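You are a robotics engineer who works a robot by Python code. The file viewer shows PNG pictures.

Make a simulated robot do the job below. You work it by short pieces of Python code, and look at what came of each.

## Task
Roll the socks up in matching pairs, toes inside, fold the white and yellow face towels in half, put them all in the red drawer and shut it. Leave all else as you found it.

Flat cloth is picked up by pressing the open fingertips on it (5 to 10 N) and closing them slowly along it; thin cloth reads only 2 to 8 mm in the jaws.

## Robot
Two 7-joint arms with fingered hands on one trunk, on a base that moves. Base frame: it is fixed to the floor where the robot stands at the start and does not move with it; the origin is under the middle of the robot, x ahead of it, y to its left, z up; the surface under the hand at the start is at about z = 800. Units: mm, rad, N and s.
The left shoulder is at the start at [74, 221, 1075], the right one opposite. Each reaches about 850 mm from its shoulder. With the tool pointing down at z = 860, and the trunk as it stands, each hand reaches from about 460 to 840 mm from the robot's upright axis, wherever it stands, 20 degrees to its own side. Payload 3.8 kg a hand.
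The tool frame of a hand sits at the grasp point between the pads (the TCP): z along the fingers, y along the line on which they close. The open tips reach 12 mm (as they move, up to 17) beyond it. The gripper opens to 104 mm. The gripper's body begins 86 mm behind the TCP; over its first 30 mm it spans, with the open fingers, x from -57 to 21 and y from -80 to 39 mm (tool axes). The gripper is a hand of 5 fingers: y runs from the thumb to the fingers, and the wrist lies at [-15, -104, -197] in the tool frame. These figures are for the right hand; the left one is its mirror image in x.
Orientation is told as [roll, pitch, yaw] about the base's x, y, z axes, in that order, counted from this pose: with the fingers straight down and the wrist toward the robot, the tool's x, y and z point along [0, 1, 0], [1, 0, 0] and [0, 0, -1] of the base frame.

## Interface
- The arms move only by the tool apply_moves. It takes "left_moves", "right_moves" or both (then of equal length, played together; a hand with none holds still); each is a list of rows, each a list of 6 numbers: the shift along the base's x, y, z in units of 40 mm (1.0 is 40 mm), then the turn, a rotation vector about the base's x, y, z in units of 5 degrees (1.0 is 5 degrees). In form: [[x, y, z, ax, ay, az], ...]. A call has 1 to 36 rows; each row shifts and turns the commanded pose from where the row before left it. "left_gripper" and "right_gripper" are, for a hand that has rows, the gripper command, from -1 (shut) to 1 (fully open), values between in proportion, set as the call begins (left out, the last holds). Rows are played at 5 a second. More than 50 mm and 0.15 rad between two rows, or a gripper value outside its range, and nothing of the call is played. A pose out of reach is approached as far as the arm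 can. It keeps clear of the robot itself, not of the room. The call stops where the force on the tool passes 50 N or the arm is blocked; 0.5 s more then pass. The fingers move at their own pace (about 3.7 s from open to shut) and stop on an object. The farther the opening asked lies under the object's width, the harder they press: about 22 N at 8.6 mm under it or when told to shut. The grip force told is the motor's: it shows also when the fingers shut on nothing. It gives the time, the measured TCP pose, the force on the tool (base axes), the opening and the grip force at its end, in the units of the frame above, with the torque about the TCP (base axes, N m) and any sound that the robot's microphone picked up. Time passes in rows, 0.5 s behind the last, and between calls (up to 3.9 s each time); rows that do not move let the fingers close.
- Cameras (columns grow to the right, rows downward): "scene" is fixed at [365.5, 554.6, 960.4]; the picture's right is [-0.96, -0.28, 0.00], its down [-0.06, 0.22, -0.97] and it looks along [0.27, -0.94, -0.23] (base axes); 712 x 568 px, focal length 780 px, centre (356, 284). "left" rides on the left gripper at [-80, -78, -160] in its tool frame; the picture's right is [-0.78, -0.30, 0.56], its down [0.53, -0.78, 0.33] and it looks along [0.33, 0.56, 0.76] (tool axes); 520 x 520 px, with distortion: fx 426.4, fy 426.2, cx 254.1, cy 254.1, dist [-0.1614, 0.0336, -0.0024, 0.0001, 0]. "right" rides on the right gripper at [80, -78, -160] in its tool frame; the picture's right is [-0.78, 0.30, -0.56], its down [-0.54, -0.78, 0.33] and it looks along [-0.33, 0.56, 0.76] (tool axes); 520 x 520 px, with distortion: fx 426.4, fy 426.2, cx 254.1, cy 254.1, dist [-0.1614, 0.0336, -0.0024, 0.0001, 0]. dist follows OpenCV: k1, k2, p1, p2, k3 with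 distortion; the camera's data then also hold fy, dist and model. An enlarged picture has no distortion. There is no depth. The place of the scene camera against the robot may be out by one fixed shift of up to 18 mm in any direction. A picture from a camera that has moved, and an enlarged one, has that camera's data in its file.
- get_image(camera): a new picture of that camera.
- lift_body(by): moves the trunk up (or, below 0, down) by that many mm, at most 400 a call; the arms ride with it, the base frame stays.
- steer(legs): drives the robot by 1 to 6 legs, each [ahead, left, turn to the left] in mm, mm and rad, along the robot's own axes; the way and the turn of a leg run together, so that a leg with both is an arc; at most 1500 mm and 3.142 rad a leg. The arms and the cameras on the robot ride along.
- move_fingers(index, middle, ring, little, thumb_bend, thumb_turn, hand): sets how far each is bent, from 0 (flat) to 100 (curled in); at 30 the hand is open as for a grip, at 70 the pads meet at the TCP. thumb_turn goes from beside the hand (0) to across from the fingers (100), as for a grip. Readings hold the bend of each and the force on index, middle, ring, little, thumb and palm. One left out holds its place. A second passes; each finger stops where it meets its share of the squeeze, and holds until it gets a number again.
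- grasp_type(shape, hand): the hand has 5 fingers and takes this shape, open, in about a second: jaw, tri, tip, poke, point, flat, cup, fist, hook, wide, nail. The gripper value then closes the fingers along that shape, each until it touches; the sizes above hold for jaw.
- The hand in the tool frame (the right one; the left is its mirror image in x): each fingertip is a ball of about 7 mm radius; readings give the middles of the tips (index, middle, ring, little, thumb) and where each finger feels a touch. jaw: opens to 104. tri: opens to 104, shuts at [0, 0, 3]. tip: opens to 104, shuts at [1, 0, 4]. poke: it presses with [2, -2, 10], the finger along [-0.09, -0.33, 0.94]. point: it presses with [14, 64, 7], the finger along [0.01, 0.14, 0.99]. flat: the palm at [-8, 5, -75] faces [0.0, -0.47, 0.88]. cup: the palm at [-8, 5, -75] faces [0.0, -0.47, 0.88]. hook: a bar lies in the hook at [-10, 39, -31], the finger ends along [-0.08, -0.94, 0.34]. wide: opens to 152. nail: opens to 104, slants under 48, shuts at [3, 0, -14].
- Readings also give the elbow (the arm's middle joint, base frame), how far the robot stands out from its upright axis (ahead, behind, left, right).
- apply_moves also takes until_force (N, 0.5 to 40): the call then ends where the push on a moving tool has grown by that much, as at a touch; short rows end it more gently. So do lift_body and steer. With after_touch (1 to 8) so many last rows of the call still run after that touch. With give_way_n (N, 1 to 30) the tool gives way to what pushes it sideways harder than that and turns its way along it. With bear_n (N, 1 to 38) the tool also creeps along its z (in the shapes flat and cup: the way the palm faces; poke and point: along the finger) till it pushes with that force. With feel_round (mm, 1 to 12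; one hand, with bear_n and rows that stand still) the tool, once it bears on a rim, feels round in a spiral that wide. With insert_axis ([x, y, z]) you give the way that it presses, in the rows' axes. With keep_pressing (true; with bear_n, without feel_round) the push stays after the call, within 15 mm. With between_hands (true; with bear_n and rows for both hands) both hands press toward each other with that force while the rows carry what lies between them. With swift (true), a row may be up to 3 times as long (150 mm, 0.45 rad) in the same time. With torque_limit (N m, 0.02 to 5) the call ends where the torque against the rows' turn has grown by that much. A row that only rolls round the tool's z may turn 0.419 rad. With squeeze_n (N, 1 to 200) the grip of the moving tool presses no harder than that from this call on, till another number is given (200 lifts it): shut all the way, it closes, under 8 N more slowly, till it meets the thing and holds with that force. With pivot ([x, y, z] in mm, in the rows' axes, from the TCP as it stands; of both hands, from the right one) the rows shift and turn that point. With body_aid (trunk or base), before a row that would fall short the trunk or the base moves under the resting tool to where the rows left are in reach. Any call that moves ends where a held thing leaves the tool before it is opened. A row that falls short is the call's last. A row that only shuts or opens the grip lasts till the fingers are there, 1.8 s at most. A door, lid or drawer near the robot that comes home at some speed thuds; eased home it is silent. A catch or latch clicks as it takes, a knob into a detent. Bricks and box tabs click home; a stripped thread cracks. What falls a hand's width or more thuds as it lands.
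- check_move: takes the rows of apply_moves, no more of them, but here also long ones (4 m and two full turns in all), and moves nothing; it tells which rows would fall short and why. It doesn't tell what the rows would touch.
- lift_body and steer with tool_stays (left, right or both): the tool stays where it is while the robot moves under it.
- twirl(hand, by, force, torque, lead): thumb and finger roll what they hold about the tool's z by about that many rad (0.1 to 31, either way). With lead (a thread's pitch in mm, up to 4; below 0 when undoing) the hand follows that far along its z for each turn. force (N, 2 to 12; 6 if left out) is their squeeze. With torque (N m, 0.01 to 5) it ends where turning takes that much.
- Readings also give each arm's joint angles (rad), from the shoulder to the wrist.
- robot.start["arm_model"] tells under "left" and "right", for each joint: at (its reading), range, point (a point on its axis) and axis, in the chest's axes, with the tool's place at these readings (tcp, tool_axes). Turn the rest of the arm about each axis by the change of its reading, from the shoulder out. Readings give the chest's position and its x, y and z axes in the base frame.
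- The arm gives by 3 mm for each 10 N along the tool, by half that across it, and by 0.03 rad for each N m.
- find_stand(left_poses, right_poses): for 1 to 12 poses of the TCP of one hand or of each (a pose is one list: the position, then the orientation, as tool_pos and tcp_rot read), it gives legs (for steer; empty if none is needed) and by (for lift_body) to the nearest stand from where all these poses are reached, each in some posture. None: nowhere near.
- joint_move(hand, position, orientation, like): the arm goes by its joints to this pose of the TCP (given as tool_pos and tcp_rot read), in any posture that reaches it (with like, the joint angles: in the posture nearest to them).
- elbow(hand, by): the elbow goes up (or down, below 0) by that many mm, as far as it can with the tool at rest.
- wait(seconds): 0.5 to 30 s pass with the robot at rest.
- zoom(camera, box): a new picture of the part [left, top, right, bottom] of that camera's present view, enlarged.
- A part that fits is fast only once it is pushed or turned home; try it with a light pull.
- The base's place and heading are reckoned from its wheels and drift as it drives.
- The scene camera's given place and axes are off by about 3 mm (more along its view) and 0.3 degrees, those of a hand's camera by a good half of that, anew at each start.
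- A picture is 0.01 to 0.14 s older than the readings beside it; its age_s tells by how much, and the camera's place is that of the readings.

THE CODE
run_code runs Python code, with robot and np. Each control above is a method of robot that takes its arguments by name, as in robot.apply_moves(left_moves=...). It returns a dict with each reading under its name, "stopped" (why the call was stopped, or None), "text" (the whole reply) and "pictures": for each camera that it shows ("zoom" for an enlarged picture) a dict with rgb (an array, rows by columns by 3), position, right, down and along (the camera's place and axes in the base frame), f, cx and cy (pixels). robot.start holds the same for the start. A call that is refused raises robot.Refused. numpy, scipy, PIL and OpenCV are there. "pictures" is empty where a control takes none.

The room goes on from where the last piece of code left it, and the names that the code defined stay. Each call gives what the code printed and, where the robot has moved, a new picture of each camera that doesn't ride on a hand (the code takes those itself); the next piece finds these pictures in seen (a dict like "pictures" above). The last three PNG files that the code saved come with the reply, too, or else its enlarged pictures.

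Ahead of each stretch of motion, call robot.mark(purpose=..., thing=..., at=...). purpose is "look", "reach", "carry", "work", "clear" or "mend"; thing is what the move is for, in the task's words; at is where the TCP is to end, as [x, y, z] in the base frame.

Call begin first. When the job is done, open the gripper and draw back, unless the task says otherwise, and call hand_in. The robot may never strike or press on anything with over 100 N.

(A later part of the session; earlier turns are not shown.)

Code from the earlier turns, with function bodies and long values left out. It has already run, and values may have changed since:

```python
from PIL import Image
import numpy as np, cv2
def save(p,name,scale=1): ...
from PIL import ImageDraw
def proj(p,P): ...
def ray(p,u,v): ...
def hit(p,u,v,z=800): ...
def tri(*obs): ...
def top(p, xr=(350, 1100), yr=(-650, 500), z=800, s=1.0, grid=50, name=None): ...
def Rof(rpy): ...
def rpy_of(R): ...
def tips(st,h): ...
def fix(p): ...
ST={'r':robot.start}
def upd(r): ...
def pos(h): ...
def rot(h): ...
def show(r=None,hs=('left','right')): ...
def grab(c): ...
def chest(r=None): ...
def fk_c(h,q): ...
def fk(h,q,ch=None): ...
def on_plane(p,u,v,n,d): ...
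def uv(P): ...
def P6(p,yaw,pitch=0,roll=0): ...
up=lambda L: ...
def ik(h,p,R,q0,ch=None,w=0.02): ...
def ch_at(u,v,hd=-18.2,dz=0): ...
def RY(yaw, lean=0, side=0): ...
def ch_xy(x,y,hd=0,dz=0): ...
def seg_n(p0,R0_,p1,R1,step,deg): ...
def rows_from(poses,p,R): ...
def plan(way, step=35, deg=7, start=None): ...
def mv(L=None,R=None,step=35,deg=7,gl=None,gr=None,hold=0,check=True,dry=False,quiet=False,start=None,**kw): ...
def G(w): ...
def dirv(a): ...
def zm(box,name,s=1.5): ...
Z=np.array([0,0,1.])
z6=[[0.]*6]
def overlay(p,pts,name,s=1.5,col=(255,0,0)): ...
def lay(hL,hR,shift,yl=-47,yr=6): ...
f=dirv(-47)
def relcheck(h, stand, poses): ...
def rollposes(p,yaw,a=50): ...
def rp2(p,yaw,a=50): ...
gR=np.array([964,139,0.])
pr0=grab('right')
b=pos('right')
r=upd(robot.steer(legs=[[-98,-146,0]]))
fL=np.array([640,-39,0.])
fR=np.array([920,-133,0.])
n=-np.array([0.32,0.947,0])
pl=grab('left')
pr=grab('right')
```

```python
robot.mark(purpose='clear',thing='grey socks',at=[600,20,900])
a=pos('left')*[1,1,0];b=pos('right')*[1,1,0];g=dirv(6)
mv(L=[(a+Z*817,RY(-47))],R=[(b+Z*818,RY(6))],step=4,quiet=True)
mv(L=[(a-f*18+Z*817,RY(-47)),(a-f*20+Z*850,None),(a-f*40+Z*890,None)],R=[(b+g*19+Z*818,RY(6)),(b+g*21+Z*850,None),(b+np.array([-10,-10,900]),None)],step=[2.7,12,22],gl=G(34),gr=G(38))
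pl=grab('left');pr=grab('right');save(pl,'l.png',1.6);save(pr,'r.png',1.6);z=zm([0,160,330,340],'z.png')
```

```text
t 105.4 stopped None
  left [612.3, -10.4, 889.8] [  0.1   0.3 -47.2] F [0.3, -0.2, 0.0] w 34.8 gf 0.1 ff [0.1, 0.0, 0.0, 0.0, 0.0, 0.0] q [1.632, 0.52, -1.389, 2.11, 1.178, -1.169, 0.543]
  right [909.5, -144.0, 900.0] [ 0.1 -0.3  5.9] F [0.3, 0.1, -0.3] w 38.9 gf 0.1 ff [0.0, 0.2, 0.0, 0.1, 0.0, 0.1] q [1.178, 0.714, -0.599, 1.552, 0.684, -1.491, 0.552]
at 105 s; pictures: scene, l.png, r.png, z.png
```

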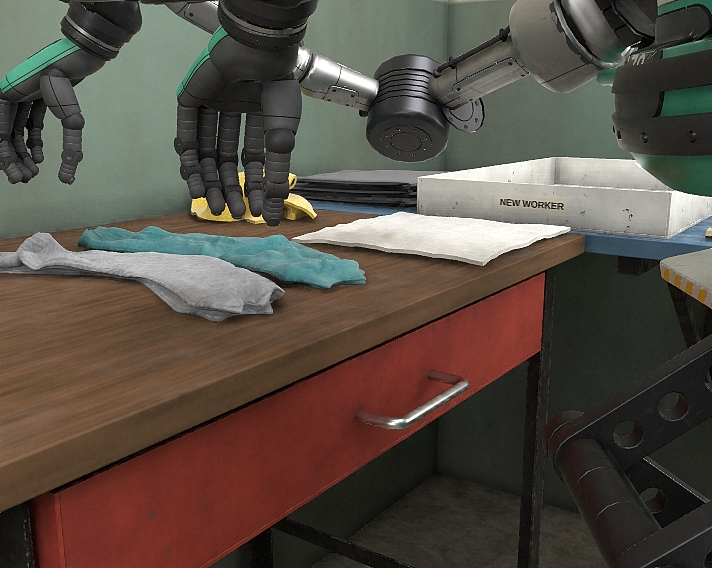

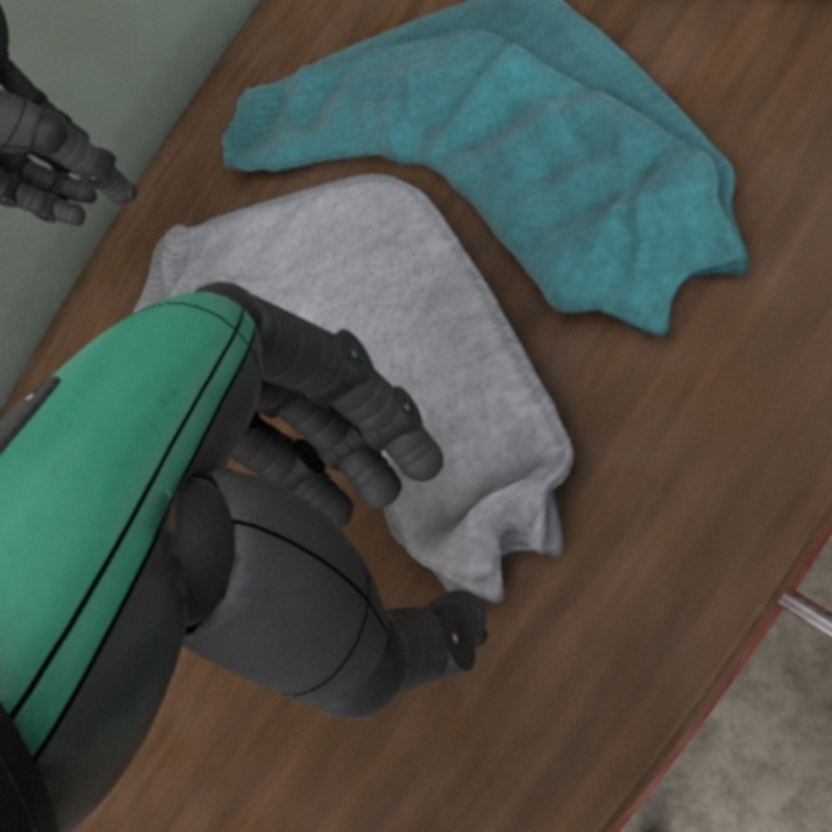

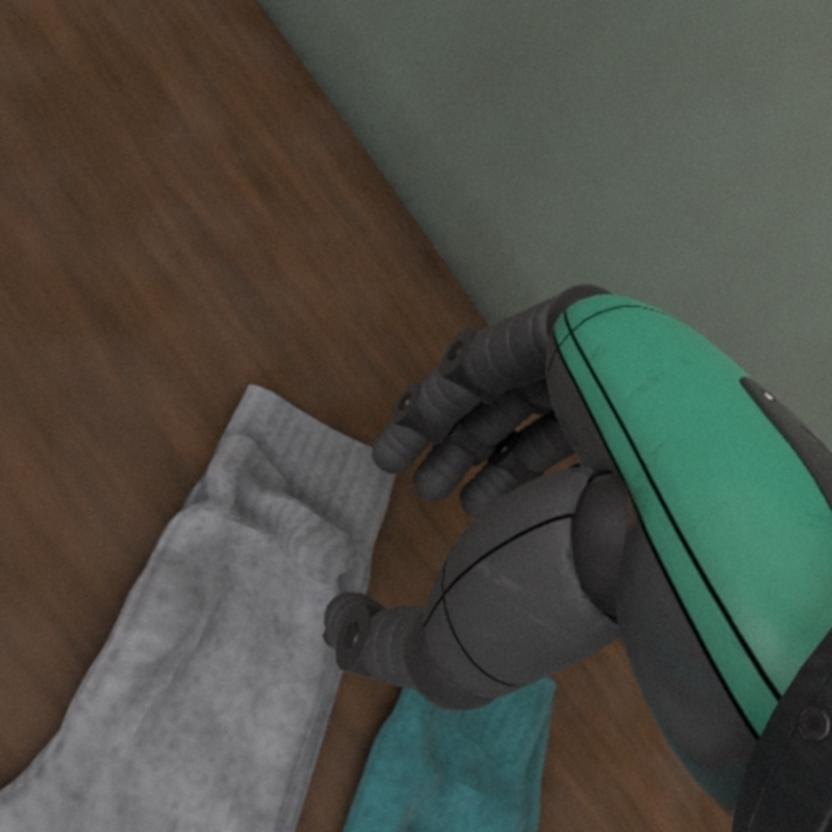

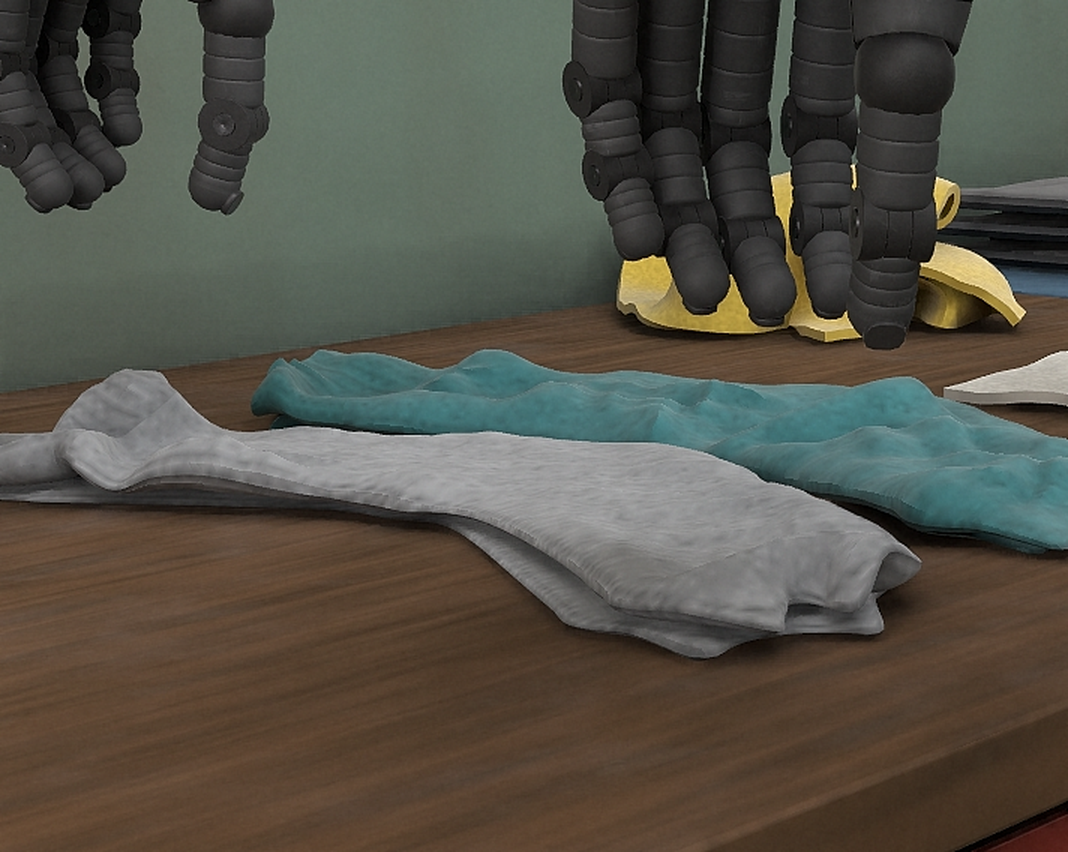

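```python
top(pl,xr=(560,820),yr=(-230,70),z=810,s=3,grid=20,name='a.png')
def chk(h,poses):
    t=robot.check_move(**{h+'_moves':rows_from([(np.array(p,float),R) for p,R in poses],pos(h),rot(h))})['text'].split('\n')[0];return t[:330]
def RR(yaw,phi,side=0): return RY(yaw+180,-phi,side)
p0=np.array([635,-25,0.])
print(chk('left',[((700,100,900),RY(-90)),((720,170,870),RY(-125))]))
for yaw in [-46,-56]:
  for ph0,ph1 in [(-30,35),(-40,45)]:
    d=dirv(yaw)
    print(yaw,ph0,ph1,chk('right',[((780,-180,900),RY(70)),(p0+d*60+Z*900,RR(yaw,0)),(p0+d*20+Z*820,RR(yaw,ph0)),(p0+d*50+Z*840,RR(yaw,0)),(p0+d*90+Z*830,RR(yaw,ph1))]))
for dz in [0,60,120]:
  ch=chest();ch=(ch[0]+Z*dz,ch[1]);q=np.array([1.2,0.8,-0.6,1.5,1.2,-1.4,-1.2])
  for P,R in [(p0+Z*820,RR(-46,-40)),(p0+f*30+Z*840,RR(-46,0)),(p0+f*70+Z*830,RR(-46,45)),(p0+f*130+Z*830,RR(-46,45))]:
    q,e,er=ik('right',P,R,q,ch);print(dz,round(e+3*er),q.round(2),fk('right',q,ch)[2][3].round(0))
```

```text
every row is in reach
-46 -30 35 right hand would fall short: row 3 (row 3: the arm would meet the other arm; short by 10.0 mm and 0.052 rad; another posture of the arm reaches the last pose; with body_aid the robot looks for a place from which the rows are in reach)
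-46 -40 45 right hand would fall short: row 3, 4 (row 3: the arm would meet the other arm; short by 18.0 mm and 0.14 rad; another posture of the arm reaches the last pose; with body_aid the robot looks for a place from which the rows are in reach)
-56 -30 35 right hand would fall short: row 3 (row 3: the arm would meet the other arm; short by 10.0 mm and 0.052 rad; another posture of the arm reaches the last pose; with body_aid the robot looks for a place from which the rows are in reach)
-56 -40 45 right hand would fall short: row 3, 4 (row 3: the arm would meet the other arm; short by 18.0 mm and 0.14 rad; another posture of the arm reaches the last pose; with body_aid the robot looks for a place from which the rows are in reach)
0 0 [ 1.19  0.53 -1.08  2.02  1.11 -1.95 -0.82] [ 575. -292.  938.]
0 0 [ 0.97  0.66 -0.62  1.81  1.65 -1.81 -1.17] [ 540. -345.  916.]
0 0 [ 0.86  0.54 -0.41  1.19  2.13 -1.98 -1.53] [ 529. -321.  888.]
0 0 [ 1.22  0.7  -1.02  0.87  2.49 -1.98 -1.81] [ 569. -341.  960.]
60 0 [ 1.09  0.54 -1.13  1.98  0.98 -1.85 -0.87] [ 558. -299.  974.]
60 0 [ 0.88  0.68 -0.67  1.76  1.57 -1.71 -1.28] [ 525. -350.  961.]
60 0 [ 0.87  0.51 -0.5   1.02  2.07 -1.98 -1.72] [ 529. -311.  944.]
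60 0 [ 1.34  0.61 -1.47  0.62  2.7  -1.98 -2.08] [ 584. -310. 1026.]
120 0 [ 0.99  0.53 -1.18  1.89  0.87 -1.73 -0.92] [ 542. -301. 1014.]
120 0 [ 0.81  0.66 -0.72  1.68  1.5  -1.62 -1.39] [ 513. -350. 1008.]
120 0 [ 0.93  0.46 -0.64  0.75  2.04 -1.98 -1.94] [ 540. -290. 1007.]
120 14 [ 1.31  0.48 -1.71  0.39  2.83 -1.98 -2.27] [ 584. -275. 1067.]
at 105 s; pictures: scene, a.png
```

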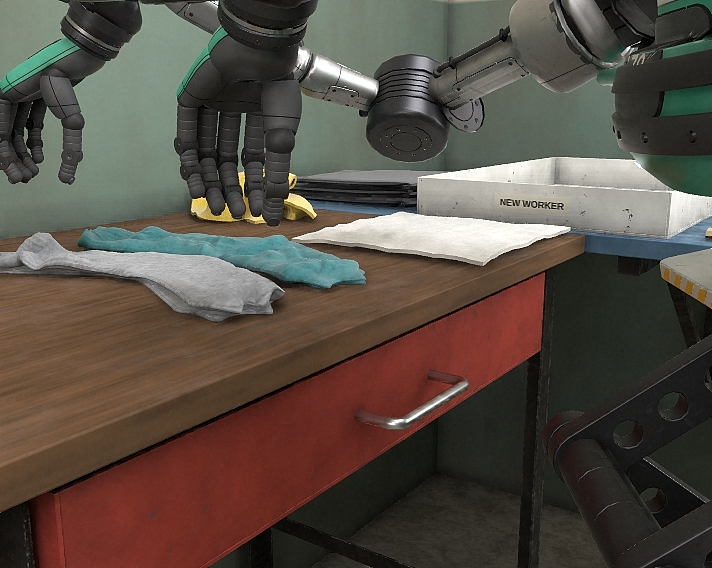

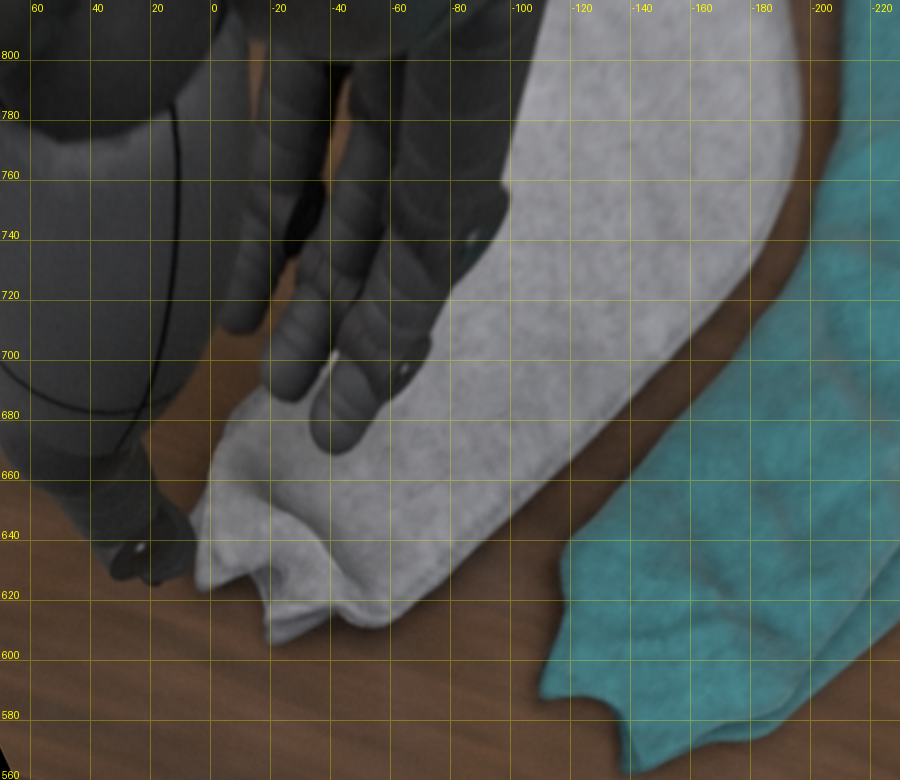

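```python
show()
robot.mark(purpose='reach',thing='toes of the grey socks',at=[640,-36,820])
r=upd(robot.lift_body(by=60));show(r);print(r['chest position'],r['chest axes'],r['left_elbow'],r['right_elbow'])
f=dirv(-46);g0=np.array([640.4,-36,0])
L=[((690,110,925),RY(-90)),((725,175,880),RY(-125)),(None,None)]
R=[((780,-150,930),RY(65)),(g0+f*10+Z*870,RR(-46,0)),(g0+Z*840,None)]
mv(L=L,R=R,step=[30,30,15],deg=8,dry=True)
```

```text
t 105.4 stopped None
  left [612.3, -10.4, 889.8] [  0.1   0.3 -47.2] F [0.3, -0.2, 0.0] w 34.8 gf 0.1 ff [0.1, 0.0, 0.0, 0.0, 0.0, 0.0] q [1.632, 0.52, -1.389, 2.11, 1.178, -1.169, 0.543]
  right [909.5, -144.0, 900.0] [ 0.1 -0.3  5.9] F [0.3, 0.1, -0.3] w 38.9 gf 0.1 ff [0.0, 0.2, 0.0, 0.1, 0.0, 0.1] q [1.178, 0.714, -0.599, 1.552, 0.684, -1.491, 0.552]
t 106.8 stopped None
  left [612.8, -10.7, 949.1] [  0.1   0.3 -47.3] F [-0.1, 0.2, -0.3] w 34.8 gf 0.0 ff [0.1, 0.0, 0.0, 0.0, 0.0, 0.1] q [1.255, 0.428, -1.122, 2.037, 1.049, -1.361, 0.361]
  right [910.8, -143.8, 957.5] [ 0.2 -0.3  5.9] F [0.8, -0.4, -0.4] w 38.9 gf 0.1 ff [0.0, 0.0, 0.0, 0.0, 0.0, 0.0] q [1.054, 0.538, -0.426, 1.435, 0.511, -1.511, 0.41]
[212.3, -28.0, 1148.4] [[0.9591, 0.2421, -0.1465], [-0.2447, 0.9696, 0.0002], [0.1421, 0.0357, 0.9892]] [416.9, 352.1, 1031.1] [550.3, -314.2, 1006.2]
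20 rows every row is in reach
at 107 s; pictures: scene
```

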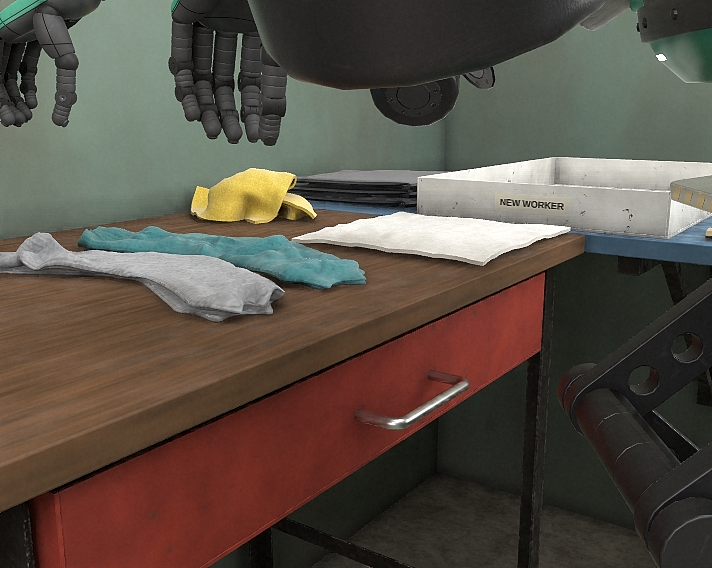

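```python
show()
q,e,er=ik('left',np.array([725,175,880.]),RY(-125),np.array(ST['r']['left_joint angles']));print(q.round(2),fk('left',q)[2][[3,5]].round(0))
mv(L=L,R=R,step=[30,30,15],deg=8,gr=G(32))
print(ST['r']['left_elbow'],ST['r']['right_elbow'])
def lz(P,half=70,name='lz.png',cam='left',s=1.6):
    p=grab(cam);c=proj(p,np.array(P,float));dist=np.linalg.norm(np.array(P)-p['position']);h=max(44,half*p['f']/dist)
    W=p['rgb'].shape[1];H=p['rgb'].shape[0]
    cx=float(np.clip(c[0],h,W-h));cy=float(np.clip(c[1],h,H-h))
    q=robot.zoom(camera=cam,box=[int(cx-h),int(cy-h),int(cx+h),int(cy+h)])['pictures']['zoom']
    if cam=='scene': q=fix(q)
    if name: save(q,name,s)
    return q
pl=grab('left');pr=grab('right');save(pl,'l.png',1.6);save(pr,'r.png',1.6);z=lz([650,-40,830],90,'z.png','scene',1.4)
```

```text
t 106.8 stopped None
  left [612.8, -10.7, 949.1] [  0.1   0.3 -47.3] F [-0.1, 0.2, -0.3] w 34.8 gf 0.0 ff [0.1, 0.0, 0.0, 0.0, 0.0, 0.1] q [1.255, 0.428, -1.122, 2.037, 1.049, -1.361, 0.361]
  right [910.8, -143.8, 957.5] [ 0.2 -0.3  5.9] F [0.8, -0.4, -0.4] w 38.9 gf 0.1 ff [0.0, 0.0, 0.0, 0.0, 0.0, 0.0] q [1.054, 0.538, -0.426, 1.435, 0.511, -1.511, 0.41]
[ 1.4   0.12 -0.92  0.64  1.5  -1.91 -1.91] [[ 469.  276. 1069.]
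 [ 797.  252. 1077.]]
t 111.2 stopped None
  left [724.2, 175.2, 880.7] [  -0.2   -0.2 -124.8] F [0.1, -0.1, -0.3] w 34.8 gf 0.1 ff [0.0, 0.1, 0.1, 0.0, 0.0, 0.1] q [1.45, 0.145, -1.082, 0.635, 1.663, -1.866, -1.904]
  right [639.1, -35.7, 842.2] [-1.000e-01  1.000e-01  1.341e+02] F [0.8, -0.1, -0.5] w 31.1 gf 0.1 ff [0.1, 0.0, 0.0, 0.1, 0.0, 0.0] q [0.815, 0.613, -0.675, 1.717, 1.529, -1.724, -1.281]
[469.0, 281.9, 1079.9] [507.9, -338.9, 962.1]
at 111 s; pictures: scene, l.png, r.png, z.png
```

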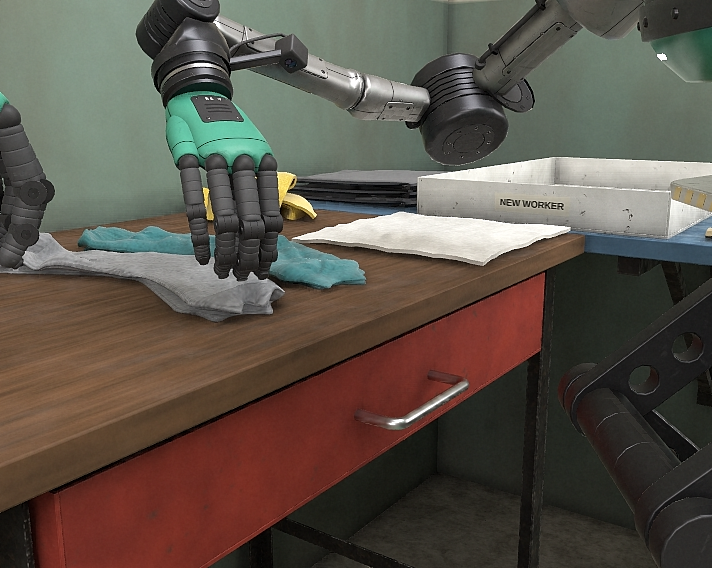

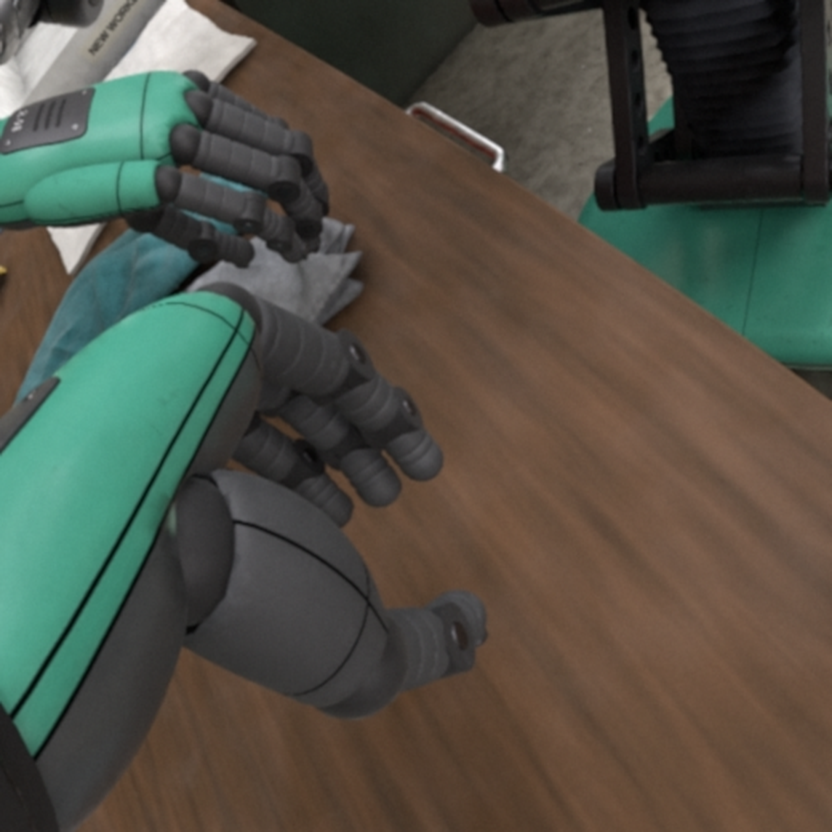

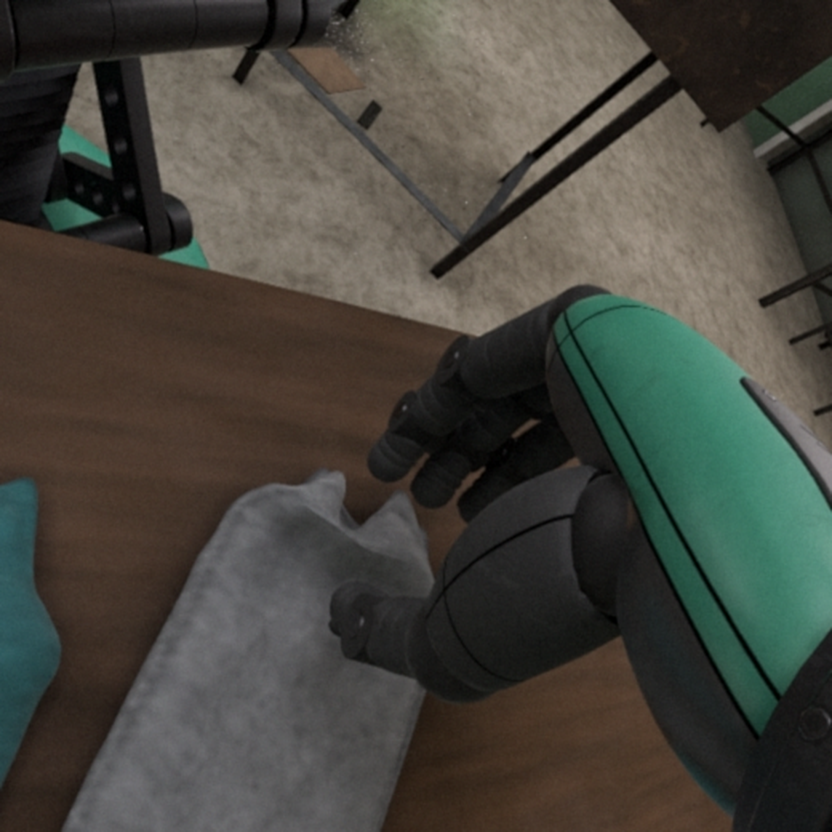

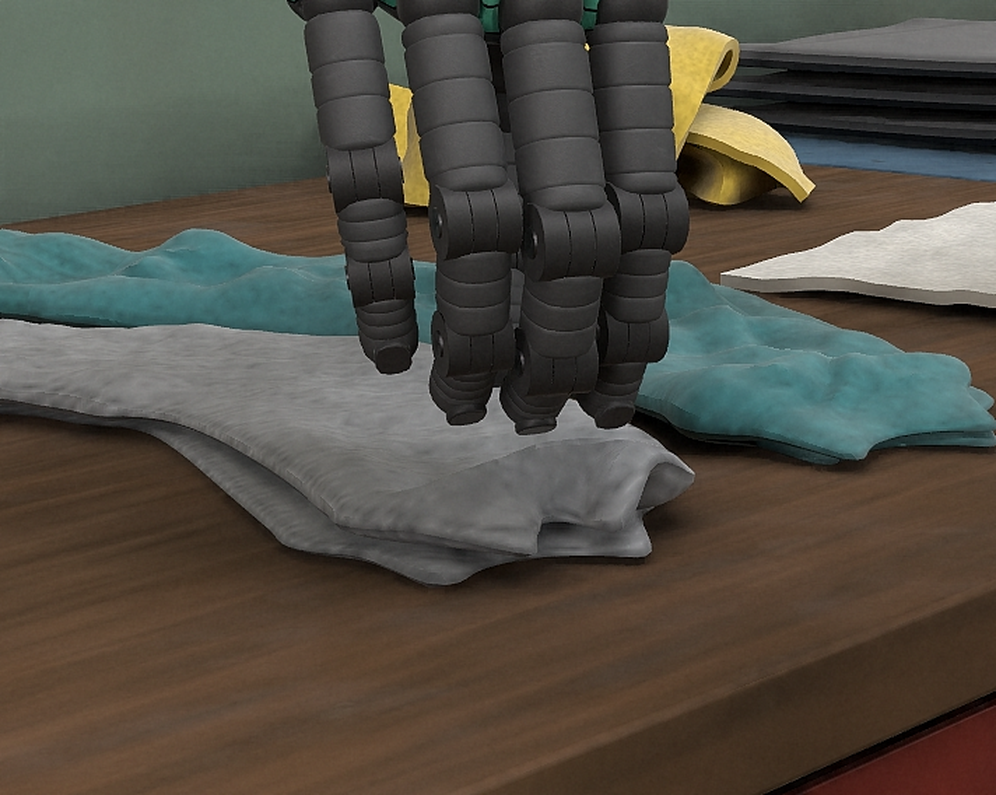

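```python
print(hit(pr,325/1.6,473/1.6,810).round(1),hit(pr,400/1.6,493/1.6,810).round(1),hit(pr,358/1.6,528/1.6,810).round(1))
print(tips(ST['r'],'right').round(1))
h1=hit(pr,325/1.6,473/1.6,810);h2=hit(pr,400/1.6,493/1.6,810);hc=(h1+h2)/2*[1,1,0]
g0=hc+f*(13+23.5)+dirv(224)*4;print(g0)
mv(R=[(g0+Z*828,RR(-46,0)),(g0+Z*820,None)],step=[8,5],quiet=True)
r=upd(robot.apply_moves(right_moves=z6*5,bear_n=6));show(r,['right'])
dr=list(f*2.7/40)+[0,0,0]
r=upd(robot.apply_moves(right_moves=[dr]*5+z6*3,bear_n=6,right_gripper=-1,squeeze_n=15));show(r,['right'])
def views(P=None,half=80):
    P=pos('right') if P is None else P
    lz(P,half,'l.png','left',1.5);lz(P,half,'r.png','right',1.5);lz(P,half*1.2,'z.png','scene',1.3)
views()
```

```text
[613.4 -31.2 810. ] [627.6  -5.3 810. ] [634.  -26.4 810. ]
[[ 6.191e+02 -2.380e+01  8.375e+02]
 [ 6.312e+02 -1.160e+01  8.385e+02]
 [ 6.413e+02 -2.000e-01  8.426e+02]
 [ 6.519e+02  1.270e+01  8.540e+02]
 [ 6.559e+02 -5.280e+01  8.390e+02]]
[642.99511594 -47.27314797   0.        ]
t 113.9 stopped None
  right [643.8, -47.2, 814.0] [ -0.2   0.2 134.1] F [-0.2, -0.4, 5.6] w 31.3 gf 0.2 ff [0.1, 0.1, 0.0, 0.1, 0.1, 0.1] q [0.773, 0.63, -0.681, 1.677, 1.506, -1.689, -1.358]
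t 115.9 stopped None
  right [653.3, -56.5, 814.7] [ -0.3   0.2 134.2] F [1.6, 0.5, 5.8] w 0.0 gf 14.9 ff [0.1, 0.1, 0.1, 0.1, 0.0, 0.0] q [0.782, 0.641, -0.67, 1.649, 1.517, -1.702, -1.388]
at 117 s; pictures: scene, l.png, r.png, z.png
```

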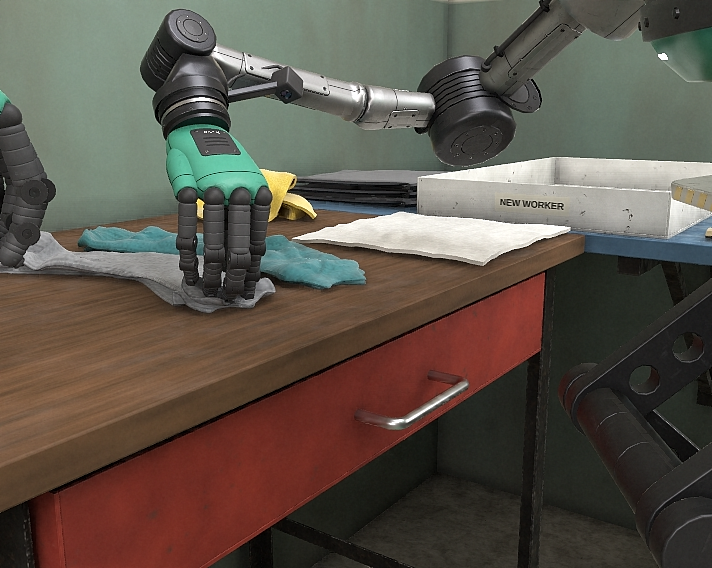

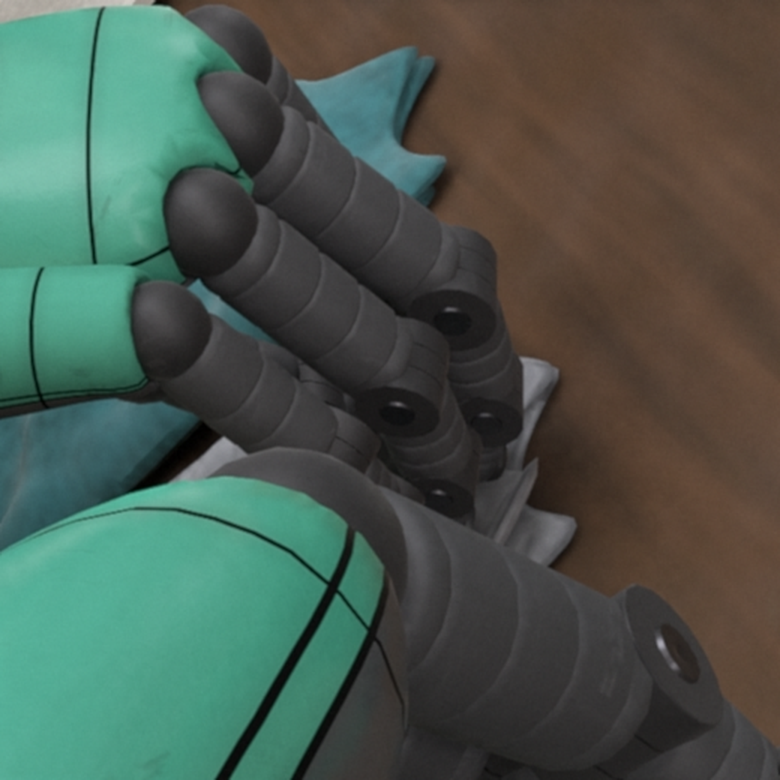

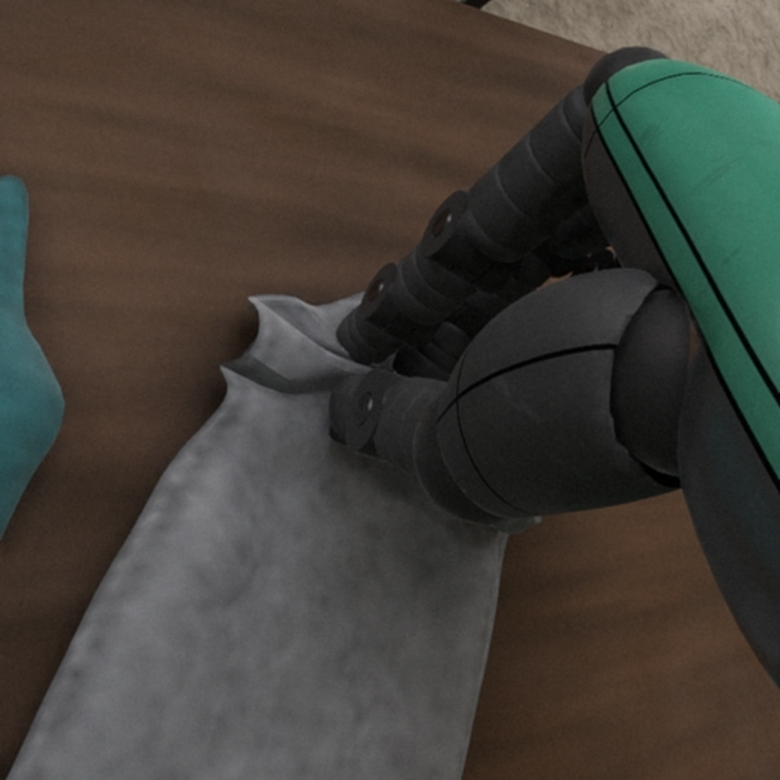

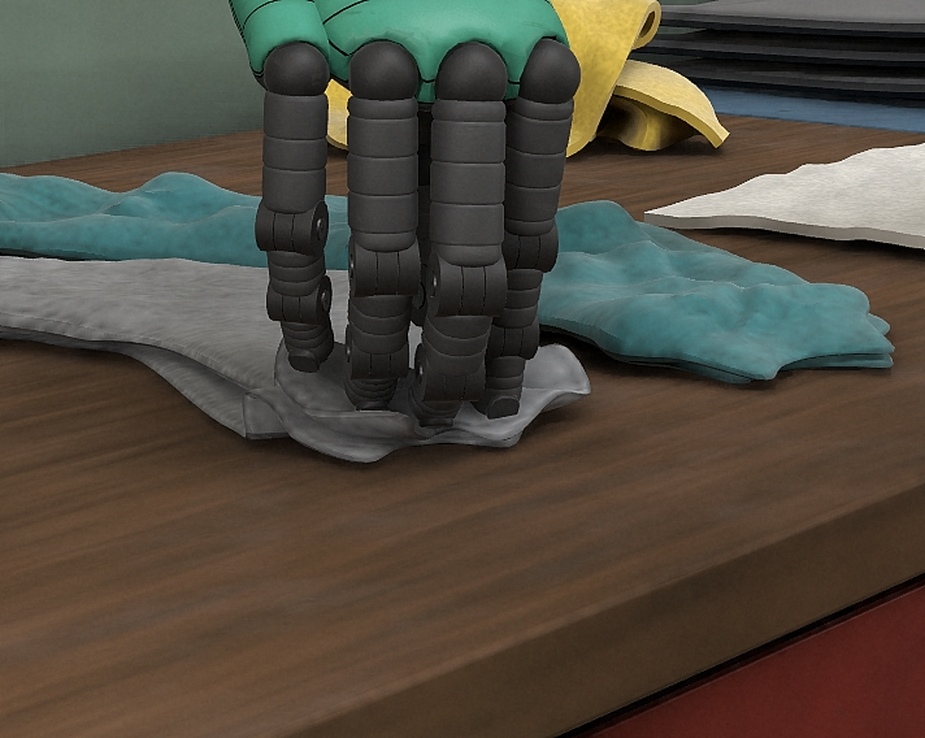

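```python
robot.mark(purpose='work',thing='grey socks',at=[668,-68,828])
b=pos('right')*[1,1,0]
mv(L=[((735,180,885),RY(-118)),((755,190,890),RY(-110))],R=[(b-f*14+Z*832,RR(-46,0)),(b-f*50+Z*850,RR(-46,8))],step=[9,11],hold=1)
views()
```

```text
t 118.8 stopped None
  left [755.5, 190.3, 889.5] [ 2.0e-01  1.0e-01 -1.1e+02] F [-0.1, -0.2, -0.1] w 34.8 gf 0.0 ff [0.1, 0.0, 0.1, 0.0, 0.0, 0.0] q [1.504, 0.101, -1.038, 0.452, 1.646, -1.766, -1.81]
  right [618.1, -21.0, 847.0] [  0.4  -8.3 133.9] F [0.6, -0.1, -0.6] w 0.0 gf 14.9 ff [0.0, 0.0, 0.0, 0.1, 0.1, 0.1] q [0.761, 0.592, -0.63, 1.712, 1.628, -1.707, -1.279]
at 119 s; pictures: scene, l.png, r.png, z.png
```

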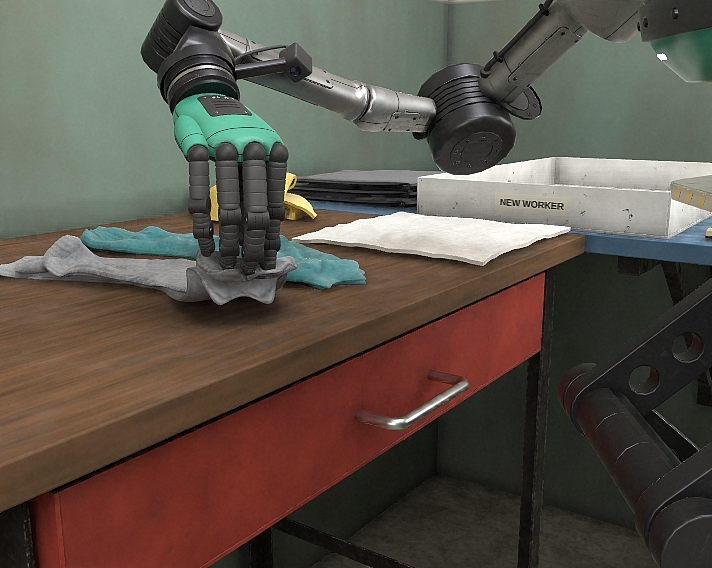

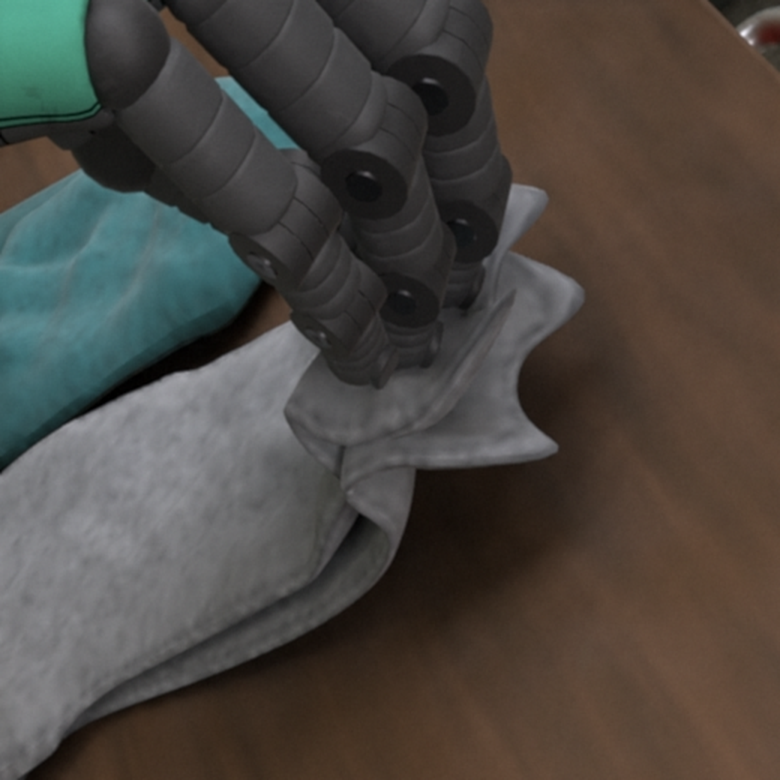

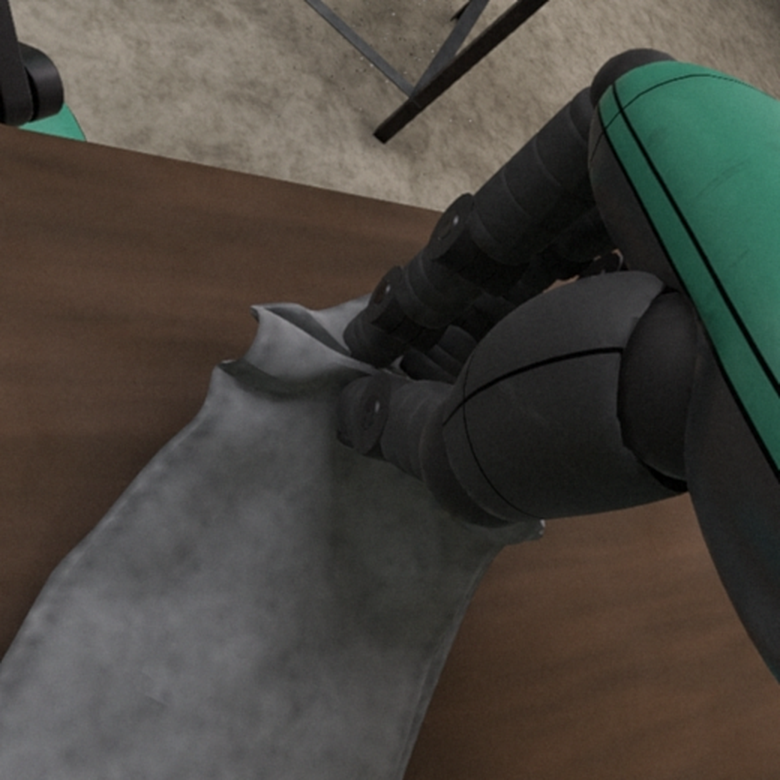

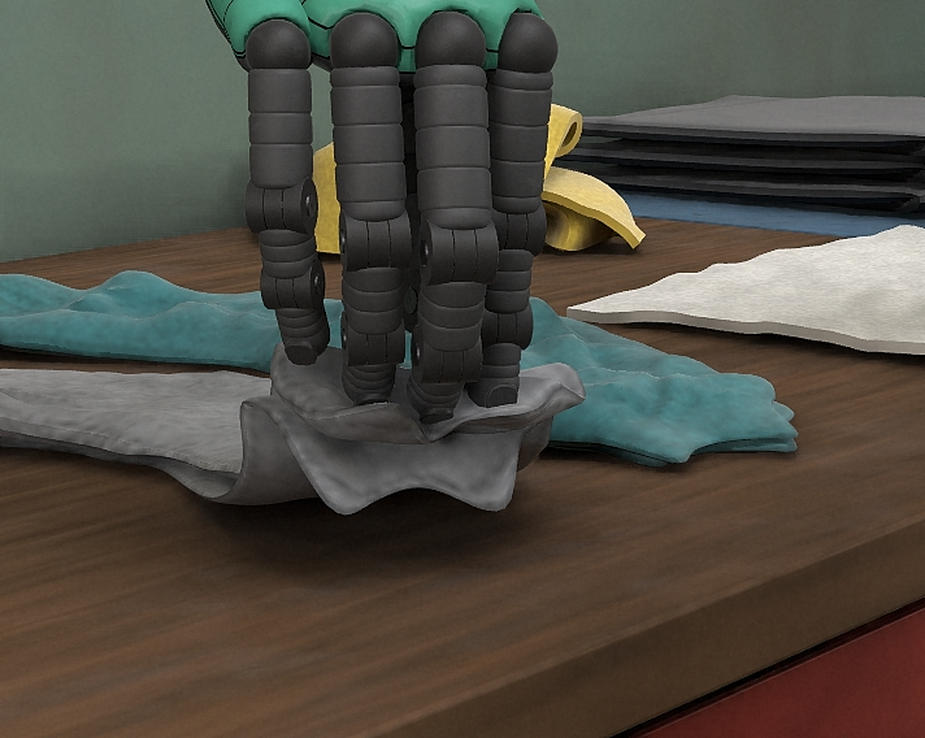

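```python
b=pos('right')*[1,1,0]
mv(R=[(b+f*28+Z*854,RR(-46,20)),(b+f*58+Z*846,RR(-46,36)),(b+f*72+Z*831,RR(-46,42))],step=[10,10,8],deg=5,hold=1)
print(ST['r']['right_elbow'])
views(pos('right')-f*15)
```

```text
t 121.6 stopped None
  right [667.8, -73.3, 831.2] [ -0.2 -41.8 134. ] F [0.1, 0.1, 0.2] w 0.0 gf 14.7 ff [0.0, 0.0, 0.0, 0.0, 0.0, 0.1] q [0.84, 0.539, -0.606, 1.012, 2.091, -1.918, -1.745]
[515.8, -319.0, 960.0]
at 122 s; pictures: scene, l.png, r.png, z.png
```

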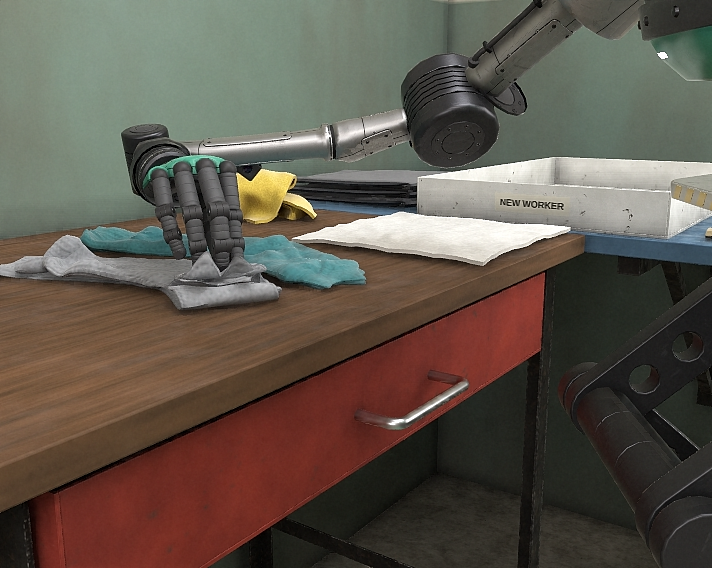

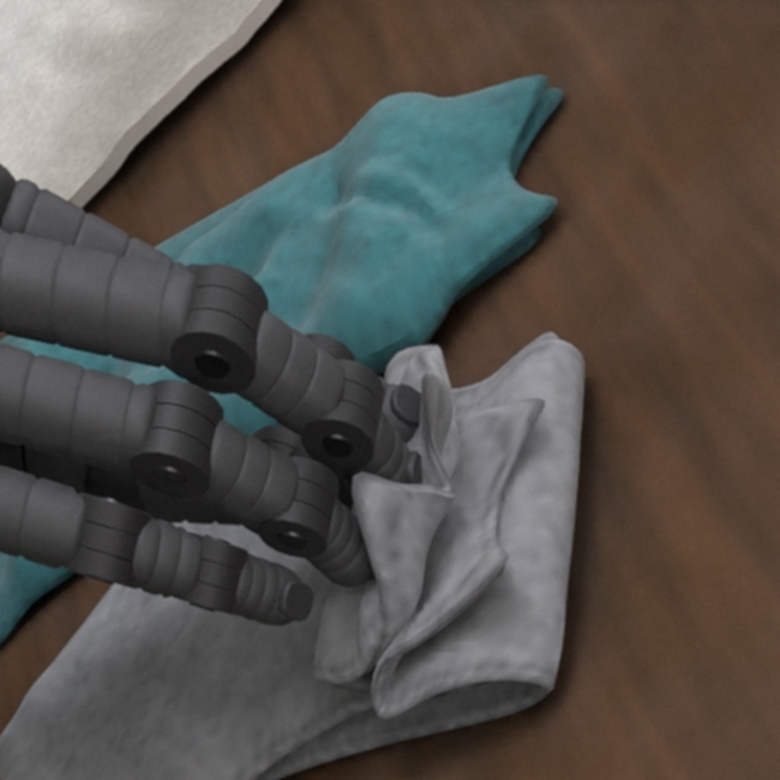

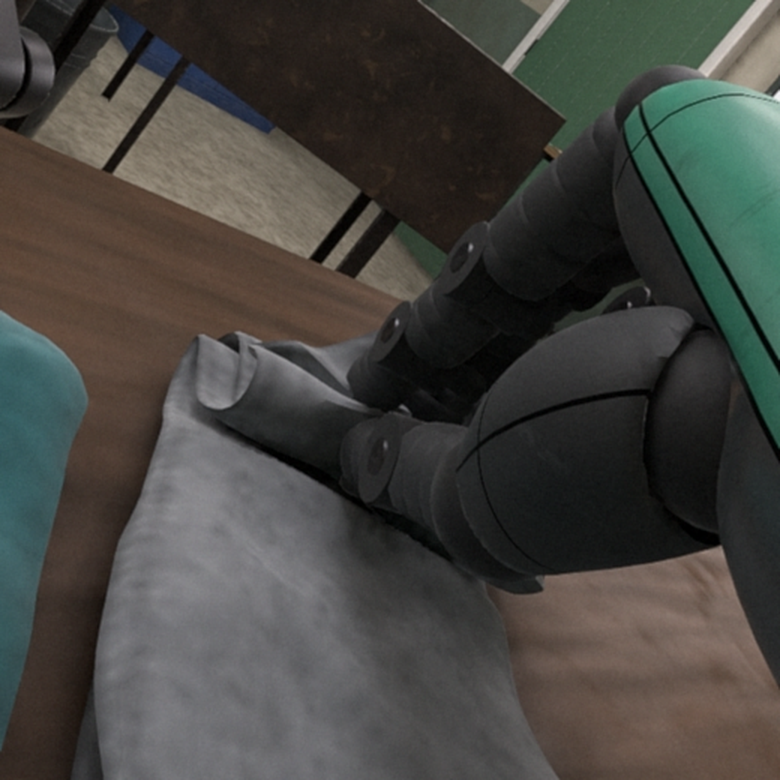

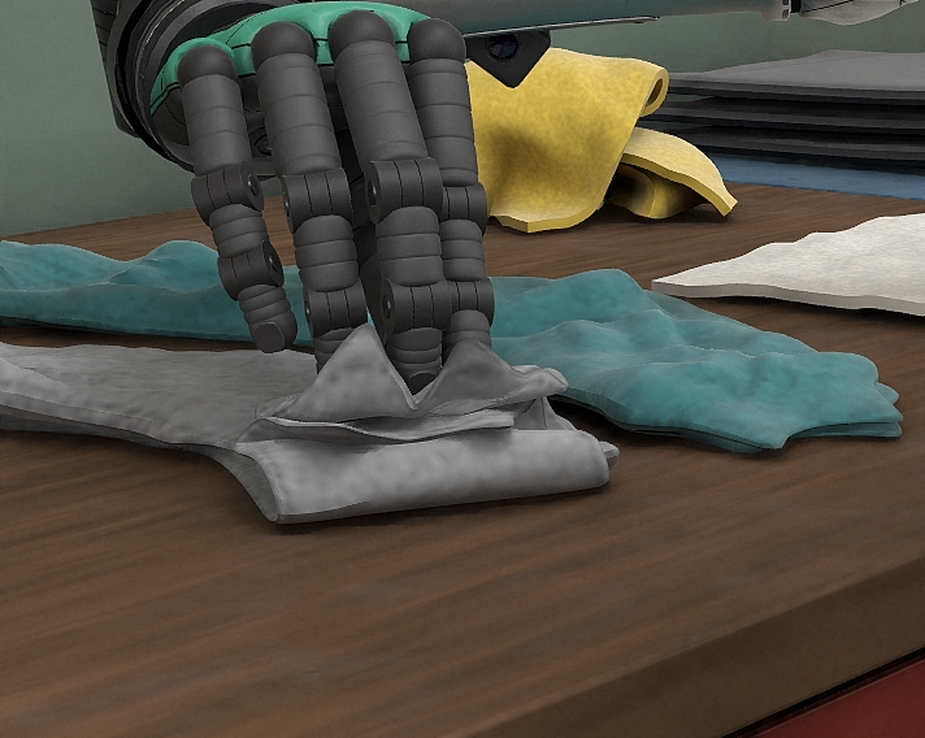

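```python
b=pos('right')*[1,1,0]
mv(R=[(b+f*2+Z*836,RR(-46,42)),(b+f*18+Z*858,RR(-46,36)),(b-f*10+Z*872,RR(-46,-15))],step=[1.8,10,12],deg=7,gr=G(52))
P=b-f*15+Z*815
views(P);pr=grab('right');pl=grab('left');sc=grab('scene')
def rv(p,c,yaw,z,name,s=4,ext=(-70,130,-90,90)):
    # top view in the roll frame: up = roll direction
    d=dirv(yaw);l=dirv(yaw+90);a0,a1,b0,b1=ext
    H=int((a1-a0)*s);W=int((b1-b0)*s);A=a1-(np.arange(H)+.5)/s;B=b1-(np.arange(W)+.5)/s
    P=np.array([c[0],c[1],z])+A[:,None,None]*d+B[None,:,None]*l
    u=np.nan_to_num(proj(p,P),nan=-10).astype('float32')
    im=Image.fromarray(cv2.remap(np.asarray(p['rgb']).astype('uint8'),u[...,0],u[...,1],cv2.INTER_CUBIC)).convert('RGBA')
    ov=Image.new('RGBA',im.size,(0,0,0,0));dr=ImageDraw.Draw(ov)
    for x in range(a0//20*20,a1,20): r=(a1-x)*s;dr.line([(0,r),(W,r)],fill=(255,255,0,70));dr.text((2,r-11),str(x),fill=(255,255,0,255))
    for y in range(b0//20*20,b1,20): r=(b1-y)*s;dr.line([(r,0),(r,H)],fill=(255,255,0,70));dr.text((r+2,2),str(y),fill=(255,255,0,255))
    im=Image.alpha_composite(im,ov).convert('RGB')
    if name: im.save(name)
    return im
def cat(ims,name):
    W=sum(i.width for i in ims);H=max(i.height for i in ims);m=Image.new('RGB',(W,H));x=0
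    for i in ims: m.paste(i,(x,0));x+=i.width
    m.save(name)
def look(c,yaw,z=815,half=75,ext=(-70,130,-90,90)):
    P=np.array([c[0],c[1],z])
    a=lz(P,half,None,'left');b_=lz(P,half,None,'right');s_=lz(P,half*1.2,None,'scene')
    I=lambda p,k:Image.fromarray(np.asarray(p['rgb']).astype('uint8')).resize((int(p['rgb'].shape[1]*k),int(p['rgb'].shape[0]*k)),Image.LANCZOS)
    cat([I(a,1.35),I(b_,1.35)],'l.png');save(s_,'z.png',1.1)
    cat([rv(grab('left'),c,yaw,z,None,3.5,ext),rv(grab('right'),c,yaw,z,None,3.5,ext)],'r.png')
    return a,b_,s_
O=b.copy();print(O)
look(O,-46);
```

```text
t 124.9 stopped None
  right [661.5, -65.5, 872.1] [  0.   14.9 133.8] F [0.2, 0.1, -0.1] w 51.8 gf 0.0 ff [0.0, 0.0, 0.0, 0.1, 0.0, 0.0] q [1.005, 0.721, -0.841, 1.808, 1.473, -1.737, -1.182]
[667.8 -73.3   0. ]
at 125 s; pictures: scene, l.png, z.png, r.png
```

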